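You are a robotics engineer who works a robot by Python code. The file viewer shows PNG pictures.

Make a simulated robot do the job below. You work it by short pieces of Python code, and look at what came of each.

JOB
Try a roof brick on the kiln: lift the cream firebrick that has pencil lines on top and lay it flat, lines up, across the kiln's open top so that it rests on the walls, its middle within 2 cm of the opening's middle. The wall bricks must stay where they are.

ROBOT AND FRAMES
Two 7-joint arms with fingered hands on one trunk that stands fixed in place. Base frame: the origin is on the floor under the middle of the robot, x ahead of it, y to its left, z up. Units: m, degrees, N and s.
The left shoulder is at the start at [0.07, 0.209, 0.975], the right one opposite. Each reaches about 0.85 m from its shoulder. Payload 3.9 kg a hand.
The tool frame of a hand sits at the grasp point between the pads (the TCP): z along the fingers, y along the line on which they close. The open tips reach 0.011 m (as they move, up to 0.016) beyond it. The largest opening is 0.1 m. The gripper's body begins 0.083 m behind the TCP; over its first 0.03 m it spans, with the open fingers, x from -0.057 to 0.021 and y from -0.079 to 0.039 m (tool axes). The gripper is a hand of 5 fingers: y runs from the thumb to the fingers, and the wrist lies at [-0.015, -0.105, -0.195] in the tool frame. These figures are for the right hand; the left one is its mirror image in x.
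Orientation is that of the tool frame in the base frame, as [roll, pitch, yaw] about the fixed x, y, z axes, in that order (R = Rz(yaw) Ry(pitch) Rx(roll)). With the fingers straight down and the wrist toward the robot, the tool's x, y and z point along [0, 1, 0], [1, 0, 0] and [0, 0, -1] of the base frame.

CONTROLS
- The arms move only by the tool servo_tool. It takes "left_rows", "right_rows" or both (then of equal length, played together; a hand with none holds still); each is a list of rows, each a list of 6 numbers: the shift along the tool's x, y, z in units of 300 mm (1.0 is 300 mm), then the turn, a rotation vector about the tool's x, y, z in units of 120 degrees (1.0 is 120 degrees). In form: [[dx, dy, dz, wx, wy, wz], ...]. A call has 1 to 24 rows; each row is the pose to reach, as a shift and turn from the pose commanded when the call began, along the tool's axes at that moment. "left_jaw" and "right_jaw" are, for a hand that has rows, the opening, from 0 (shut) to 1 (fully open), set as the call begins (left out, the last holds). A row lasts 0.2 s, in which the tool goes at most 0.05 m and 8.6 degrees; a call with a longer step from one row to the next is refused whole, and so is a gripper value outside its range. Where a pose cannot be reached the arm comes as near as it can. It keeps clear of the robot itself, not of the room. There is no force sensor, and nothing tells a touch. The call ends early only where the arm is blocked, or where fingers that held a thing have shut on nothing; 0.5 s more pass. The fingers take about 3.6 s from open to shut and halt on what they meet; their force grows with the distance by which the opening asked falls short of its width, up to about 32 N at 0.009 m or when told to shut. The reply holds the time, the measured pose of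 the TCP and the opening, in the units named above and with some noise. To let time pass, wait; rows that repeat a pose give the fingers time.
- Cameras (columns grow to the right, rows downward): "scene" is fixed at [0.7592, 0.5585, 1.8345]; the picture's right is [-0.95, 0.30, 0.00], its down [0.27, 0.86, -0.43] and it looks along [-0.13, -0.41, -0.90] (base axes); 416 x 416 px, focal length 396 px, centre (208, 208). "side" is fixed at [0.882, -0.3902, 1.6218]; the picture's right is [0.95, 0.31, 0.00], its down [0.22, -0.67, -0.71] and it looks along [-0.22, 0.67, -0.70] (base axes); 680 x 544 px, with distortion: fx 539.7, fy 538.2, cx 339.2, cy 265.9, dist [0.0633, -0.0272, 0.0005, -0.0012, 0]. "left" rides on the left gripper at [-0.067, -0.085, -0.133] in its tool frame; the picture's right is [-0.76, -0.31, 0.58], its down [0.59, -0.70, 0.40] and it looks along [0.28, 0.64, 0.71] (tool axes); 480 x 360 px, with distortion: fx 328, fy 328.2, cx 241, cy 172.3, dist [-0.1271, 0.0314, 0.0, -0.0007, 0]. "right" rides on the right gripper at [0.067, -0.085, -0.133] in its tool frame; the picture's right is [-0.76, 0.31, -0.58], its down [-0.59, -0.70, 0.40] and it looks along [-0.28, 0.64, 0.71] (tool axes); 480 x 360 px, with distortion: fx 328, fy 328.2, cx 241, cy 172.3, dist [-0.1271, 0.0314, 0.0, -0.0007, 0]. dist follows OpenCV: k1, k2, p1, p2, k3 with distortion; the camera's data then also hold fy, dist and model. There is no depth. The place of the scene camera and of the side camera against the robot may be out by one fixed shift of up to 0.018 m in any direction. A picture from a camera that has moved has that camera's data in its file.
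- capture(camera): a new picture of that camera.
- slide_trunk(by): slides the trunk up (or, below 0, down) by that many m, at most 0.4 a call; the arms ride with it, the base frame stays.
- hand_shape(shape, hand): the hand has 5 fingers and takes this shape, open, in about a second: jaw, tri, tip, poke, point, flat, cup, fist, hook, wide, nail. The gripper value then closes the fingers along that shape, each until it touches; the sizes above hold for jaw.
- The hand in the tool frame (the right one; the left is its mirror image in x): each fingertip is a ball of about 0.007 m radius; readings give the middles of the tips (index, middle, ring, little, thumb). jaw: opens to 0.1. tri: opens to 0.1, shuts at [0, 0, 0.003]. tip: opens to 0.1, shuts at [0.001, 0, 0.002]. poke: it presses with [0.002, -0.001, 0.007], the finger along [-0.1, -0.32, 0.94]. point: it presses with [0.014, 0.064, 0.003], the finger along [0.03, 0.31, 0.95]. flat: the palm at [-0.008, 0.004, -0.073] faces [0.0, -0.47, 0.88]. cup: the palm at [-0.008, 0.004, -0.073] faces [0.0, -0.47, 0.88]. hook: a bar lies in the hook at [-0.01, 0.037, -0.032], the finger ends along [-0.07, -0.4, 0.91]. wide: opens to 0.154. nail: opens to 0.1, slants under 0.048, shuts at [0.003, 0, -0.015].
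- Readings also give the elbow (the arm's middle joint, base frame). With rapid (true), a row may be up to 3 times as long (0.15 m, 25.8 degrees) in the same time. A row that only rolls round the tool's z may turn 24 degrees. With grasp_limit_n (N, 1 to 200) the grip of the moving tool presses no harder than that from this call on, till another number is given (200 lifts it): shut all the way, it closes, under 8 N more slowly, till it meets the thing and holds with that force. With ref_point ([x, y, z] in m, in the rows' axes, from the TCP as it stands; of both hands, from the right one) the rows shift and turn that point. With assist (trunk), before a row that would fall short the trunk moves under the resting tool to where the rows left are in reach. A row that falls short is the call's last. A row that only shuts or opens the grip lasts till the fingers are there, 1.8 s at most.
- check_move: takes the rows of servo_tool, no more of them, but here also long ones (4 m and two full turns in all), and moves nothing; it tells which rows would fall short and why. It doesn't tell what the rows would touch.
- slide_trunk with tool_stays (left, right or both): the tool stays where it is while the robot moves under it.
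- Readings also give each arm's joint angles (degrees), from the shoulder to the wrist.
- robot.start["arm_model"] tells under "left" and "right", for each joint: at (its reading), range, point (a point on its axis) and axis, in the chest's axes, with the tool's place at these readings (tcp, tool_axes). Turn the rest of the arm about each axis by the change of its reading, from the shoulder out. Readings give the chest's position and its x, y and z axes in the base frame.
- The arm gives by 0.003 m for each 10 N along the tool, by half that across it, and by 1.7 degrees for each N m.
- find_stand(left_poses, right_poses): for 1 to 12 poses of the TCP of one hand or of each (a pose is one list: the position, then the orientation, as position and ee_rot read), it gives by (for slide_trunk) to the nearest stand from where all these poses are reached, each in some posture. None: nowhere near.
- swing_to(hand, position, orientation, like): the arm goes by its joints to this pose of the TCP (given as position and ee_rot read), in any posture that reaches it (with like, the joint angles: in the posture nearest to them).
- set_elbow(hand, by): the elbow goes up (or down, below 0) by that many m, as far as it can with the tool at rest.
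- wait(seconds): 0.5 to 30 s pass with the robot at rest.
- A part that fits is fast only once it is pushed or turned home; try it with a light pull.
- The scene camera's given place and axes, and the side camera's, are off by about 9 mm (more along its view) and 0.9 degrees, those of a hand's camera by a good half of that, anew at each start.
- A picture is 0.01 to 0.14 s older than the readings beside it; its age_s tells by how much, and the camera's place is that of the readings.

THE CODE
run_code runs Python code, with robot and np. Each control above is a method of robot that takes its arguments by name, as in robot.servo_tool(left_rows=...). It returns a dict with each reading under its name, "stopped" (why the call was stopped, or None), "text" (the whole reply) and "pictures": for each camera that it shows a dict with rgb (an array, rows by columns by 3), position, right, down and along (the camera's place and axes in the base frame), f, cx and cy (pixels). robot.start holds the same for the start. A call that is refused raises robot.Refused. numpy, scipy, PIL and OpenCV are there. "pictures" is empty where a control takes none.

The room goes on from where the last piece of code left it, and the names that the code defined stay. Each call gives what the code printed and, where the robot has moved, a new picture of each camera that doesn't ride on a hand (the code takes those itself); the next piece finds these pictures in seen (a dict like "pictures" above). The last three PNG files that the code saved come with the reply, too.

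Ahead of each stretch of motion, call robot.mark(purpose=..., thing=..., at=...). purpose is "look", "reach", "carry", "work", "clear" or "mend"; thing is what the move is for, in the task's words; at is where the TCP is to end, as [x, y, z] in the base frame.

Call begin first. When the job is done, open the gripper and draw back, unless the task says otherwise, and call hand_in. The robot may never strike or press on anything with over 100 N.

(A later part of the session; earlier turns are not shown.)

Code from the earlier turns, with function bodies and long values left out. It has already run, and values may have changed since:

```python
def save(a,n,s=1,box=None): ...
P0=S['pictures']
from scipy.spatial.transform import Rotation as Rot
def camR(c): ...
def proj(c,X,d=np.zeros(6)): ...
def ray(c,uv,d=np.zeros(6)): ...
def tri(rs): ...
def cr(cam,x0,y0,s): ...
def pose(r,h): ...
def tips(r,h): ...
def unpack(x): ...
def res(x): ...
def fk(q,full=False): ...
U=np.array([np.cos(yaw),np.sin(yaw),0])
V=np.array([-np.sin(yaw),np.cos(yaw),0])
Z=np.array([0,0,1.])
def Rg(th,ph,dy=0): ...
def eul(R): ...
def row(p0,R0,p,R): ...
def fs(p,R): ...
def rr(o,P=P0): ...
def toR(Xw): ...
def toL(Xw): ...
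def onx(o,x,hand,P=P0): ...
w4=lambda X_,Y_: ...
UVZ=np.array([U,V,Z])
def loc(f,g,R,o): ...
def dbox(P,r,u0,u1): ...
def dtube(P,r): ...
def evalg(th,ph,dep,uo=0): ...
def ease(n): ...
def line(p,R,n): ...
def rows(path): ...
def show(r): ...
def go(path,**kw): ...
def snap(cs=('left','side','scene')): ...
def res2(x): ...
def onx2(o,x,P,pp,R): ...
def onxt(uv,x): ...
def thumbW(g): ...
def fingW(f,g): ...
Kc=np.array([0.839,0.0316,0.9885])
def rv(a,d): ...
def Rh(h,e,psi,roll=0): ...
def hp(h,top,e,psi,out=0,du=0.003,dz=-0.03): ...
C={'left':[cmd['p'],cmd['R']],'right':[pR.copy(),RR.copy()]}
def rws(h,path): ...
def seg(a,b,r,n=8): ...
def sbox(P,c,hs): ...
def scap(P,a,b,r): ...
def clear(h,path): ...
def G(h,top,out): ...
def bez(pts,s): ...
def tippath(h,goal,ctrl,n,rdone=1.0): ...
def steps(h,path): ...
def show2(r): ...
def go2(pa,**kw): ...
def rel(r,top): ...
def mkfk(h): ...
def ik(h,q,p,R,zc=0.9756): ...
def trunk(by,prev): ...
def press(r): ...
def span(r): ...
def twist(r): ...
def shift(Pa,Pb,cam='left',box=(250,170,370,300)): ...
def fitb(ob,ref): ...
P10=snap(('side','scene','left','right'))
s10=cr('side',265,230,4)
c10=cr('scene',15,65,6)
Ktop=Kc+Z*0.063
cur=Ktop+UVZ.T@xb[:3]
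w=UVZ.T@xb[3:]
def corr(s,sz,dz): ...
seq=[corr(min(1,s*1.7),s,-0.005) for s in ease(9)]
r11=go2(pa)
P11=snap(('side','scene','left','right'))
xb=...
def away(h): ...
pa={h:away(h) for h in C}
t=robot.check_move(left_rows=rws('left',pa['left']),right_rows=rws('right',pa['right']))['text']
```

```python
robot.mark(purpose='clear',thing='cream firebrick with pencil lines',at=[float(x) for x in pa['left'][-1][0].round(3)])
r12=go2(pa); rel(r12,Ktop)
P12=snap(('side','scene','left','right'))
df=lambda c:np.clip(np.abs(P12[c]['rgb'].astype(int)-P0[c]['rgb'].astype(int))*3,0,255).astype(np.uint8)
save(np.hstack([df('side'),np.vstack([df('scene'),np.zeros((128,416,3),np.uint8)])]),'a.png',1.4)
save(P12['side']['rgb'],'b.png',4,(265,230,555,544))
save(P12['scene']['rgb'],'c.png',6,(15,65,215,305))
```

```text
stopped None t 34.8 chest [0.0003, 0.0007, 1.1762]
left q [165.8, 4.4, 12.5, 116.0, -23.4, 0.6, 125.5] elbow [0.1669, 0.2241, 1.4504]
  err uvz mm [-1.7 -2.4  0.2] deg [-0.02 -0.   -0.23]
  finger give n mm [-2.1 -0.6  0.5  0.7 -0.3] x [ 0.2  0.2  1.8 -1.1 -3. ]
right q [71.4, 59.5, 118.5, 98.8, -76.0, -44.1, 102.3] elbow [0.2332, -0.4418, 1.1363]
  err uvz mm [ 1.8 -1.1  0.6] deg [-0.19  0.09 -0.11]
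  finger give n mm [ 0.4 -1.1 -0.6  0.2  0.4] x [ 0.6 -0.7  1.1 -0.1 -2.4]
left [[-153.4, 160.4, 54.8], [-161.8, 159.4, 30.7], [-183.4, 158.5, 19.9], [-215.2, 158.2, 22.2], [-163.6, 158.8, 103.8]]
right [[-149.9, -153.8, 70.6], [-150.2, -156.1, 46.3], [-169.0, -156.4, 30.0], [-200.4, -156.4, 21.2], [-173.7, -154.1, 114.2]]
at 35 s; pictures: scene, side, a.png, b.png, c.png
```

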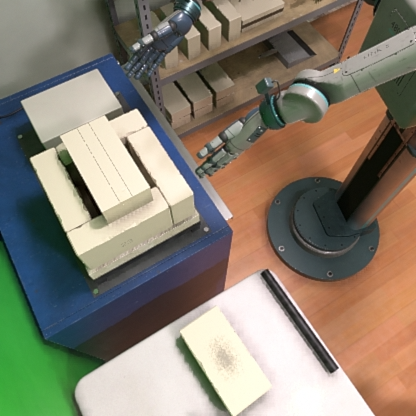

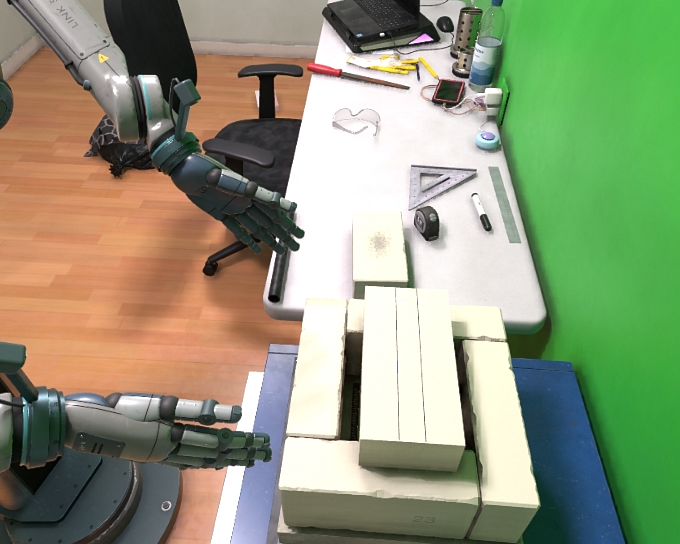

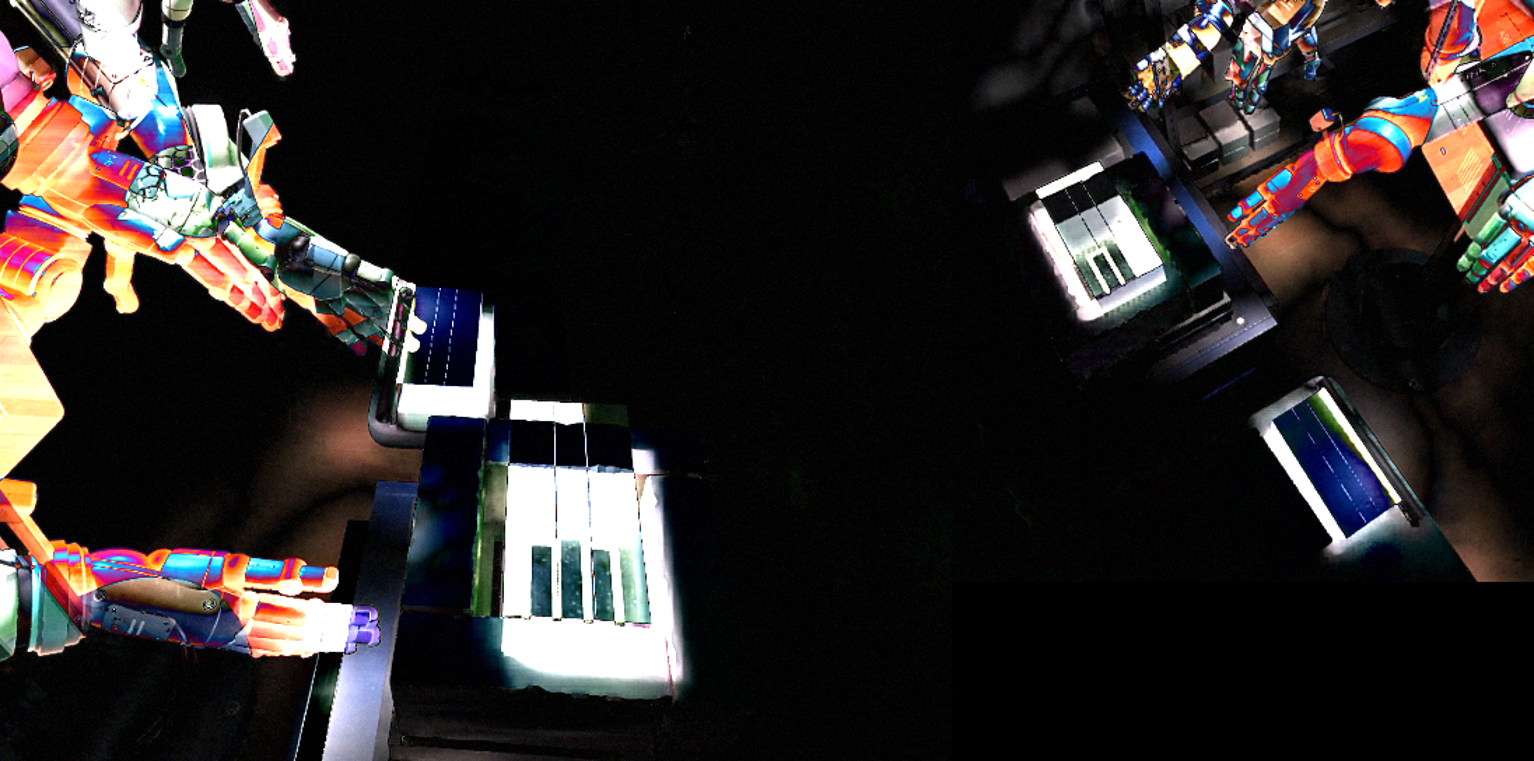

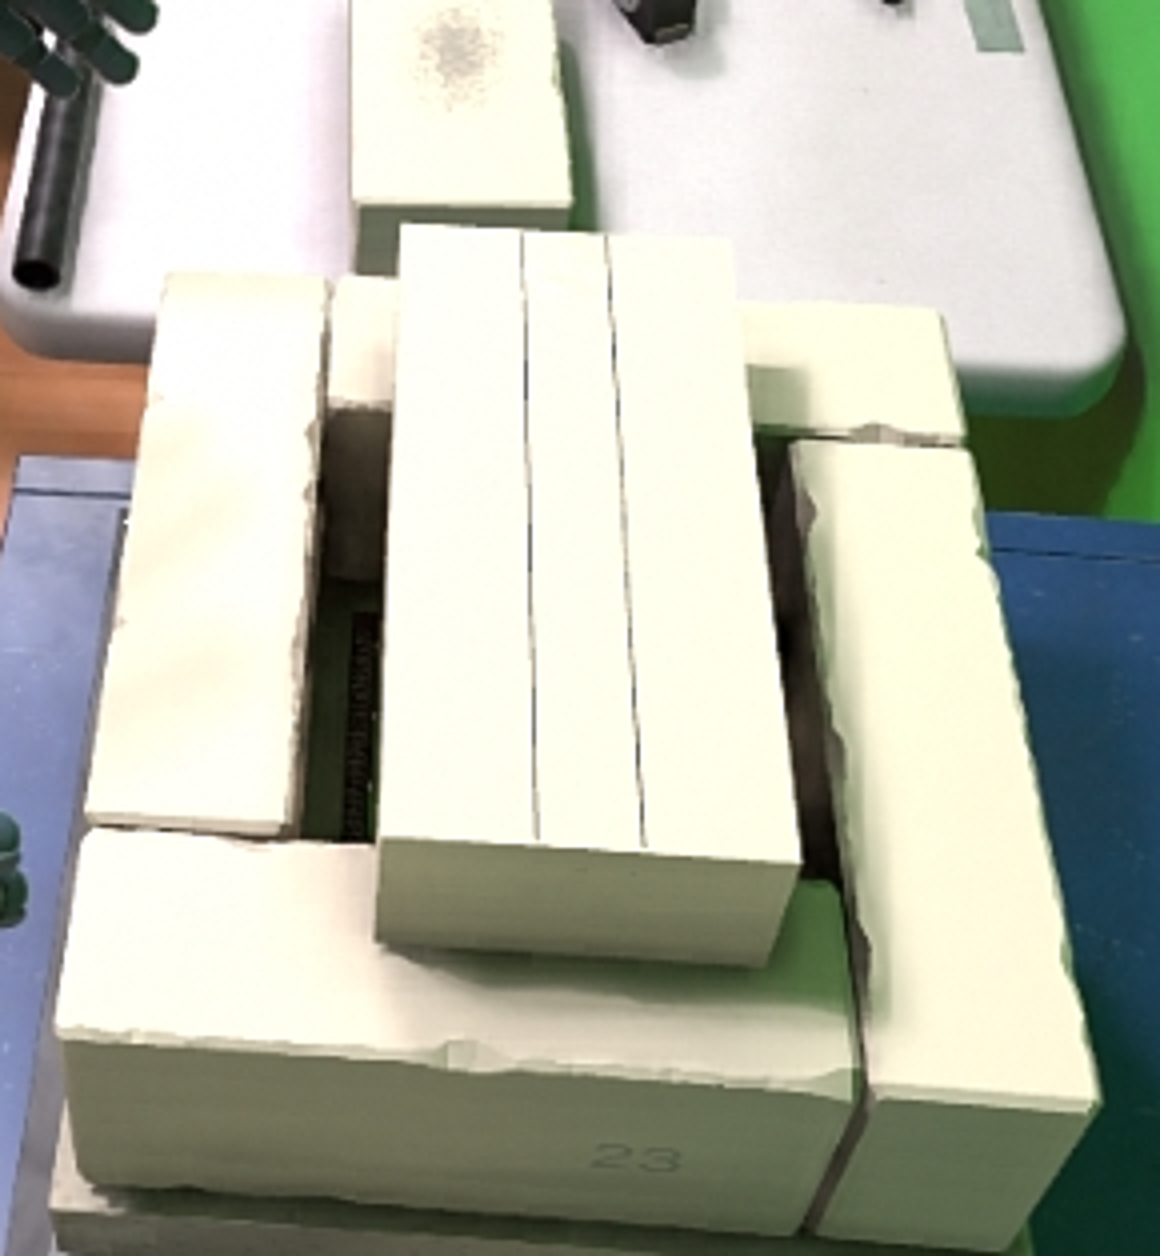

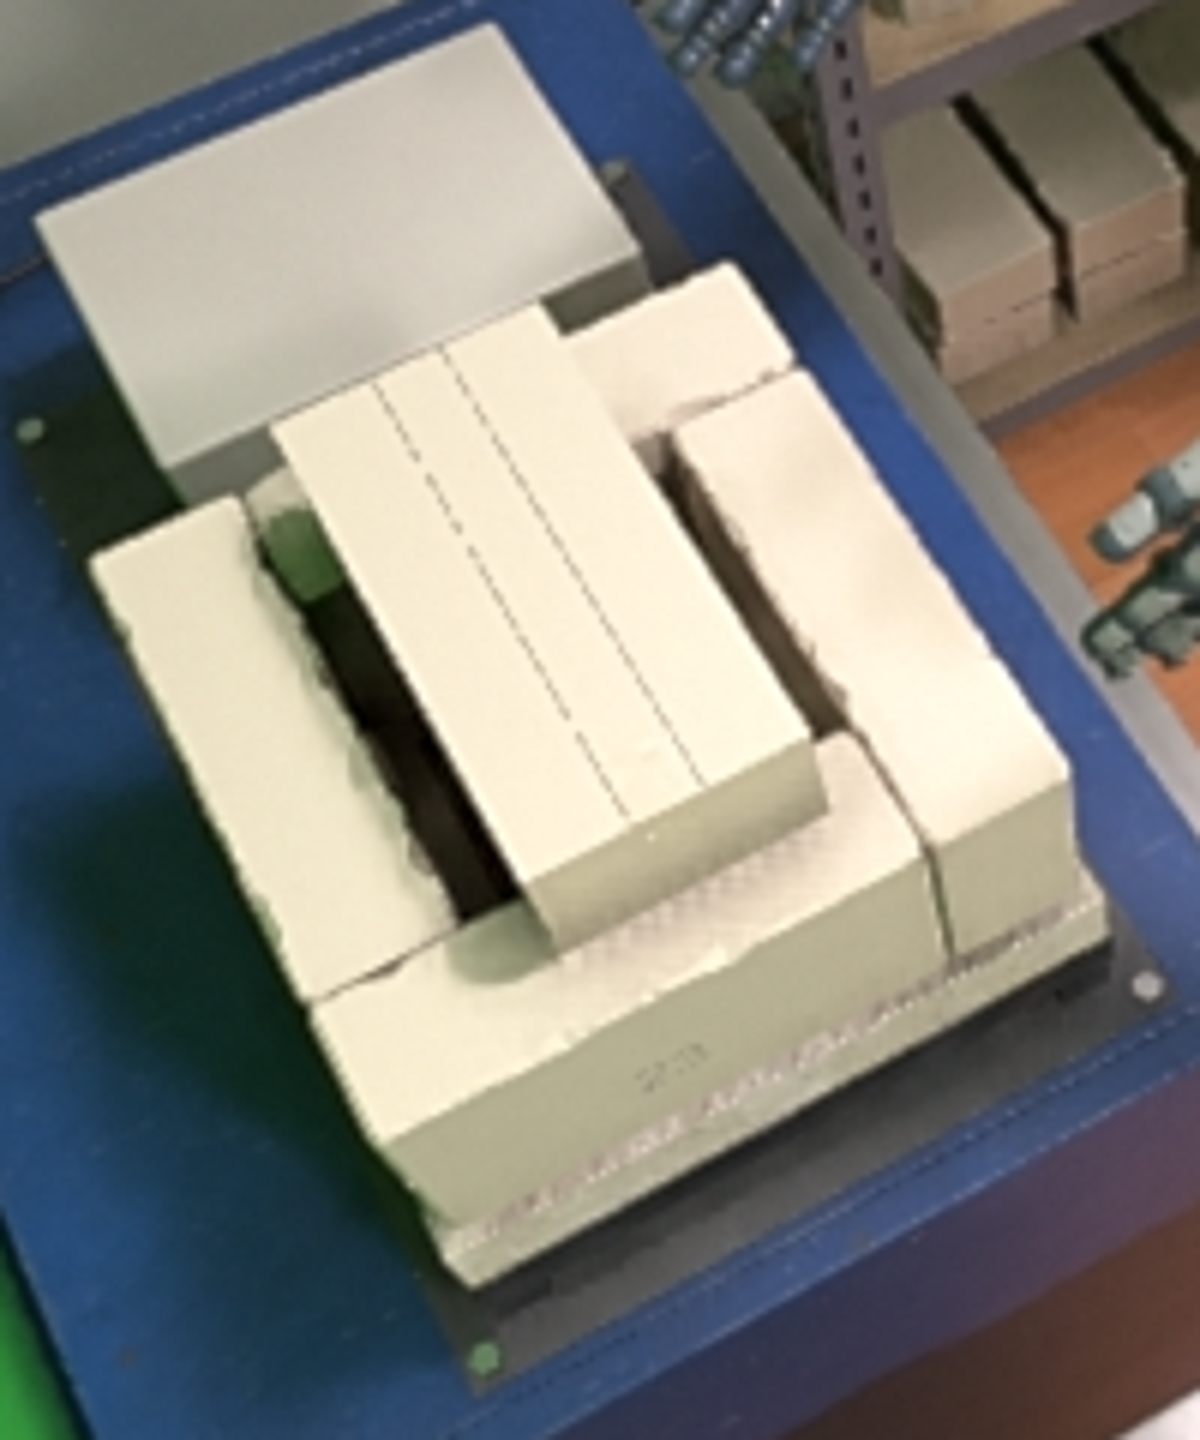

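```python
xb=fitb([('NL',s10(401,223)),('FL',s10(731,239)),('FR',s10(802,864)),('FRb',s10(766,967)),('NR',s10(378,836)),('NRb',s10(375,940)),('FR',c10(271,428)),('NR',c10(540,302)),('FL',c10(522,884)),('NL',c10(812,729)),('NLb',c10(830,806)),('FLb',c10(558,955))],Ktop)
```

```text
top centre uvz mm [-1.  -0.4  3.7] rot [ 0.36 -0.18  0.14] res [-0.1  0.1 -0.1  0.   0.  -0.1  0.  -0.4  0.4  0.3 -0.5  0.  -0.1 -0.2
 -0.1  0.1 -0.3 -0.4 -0.6  0.4  0.1  0.6  0.6 -0.4]
at 35 s; pictures: none, as the robot has not moved
```

Request:
hand_in()

```text
Handed in.
```

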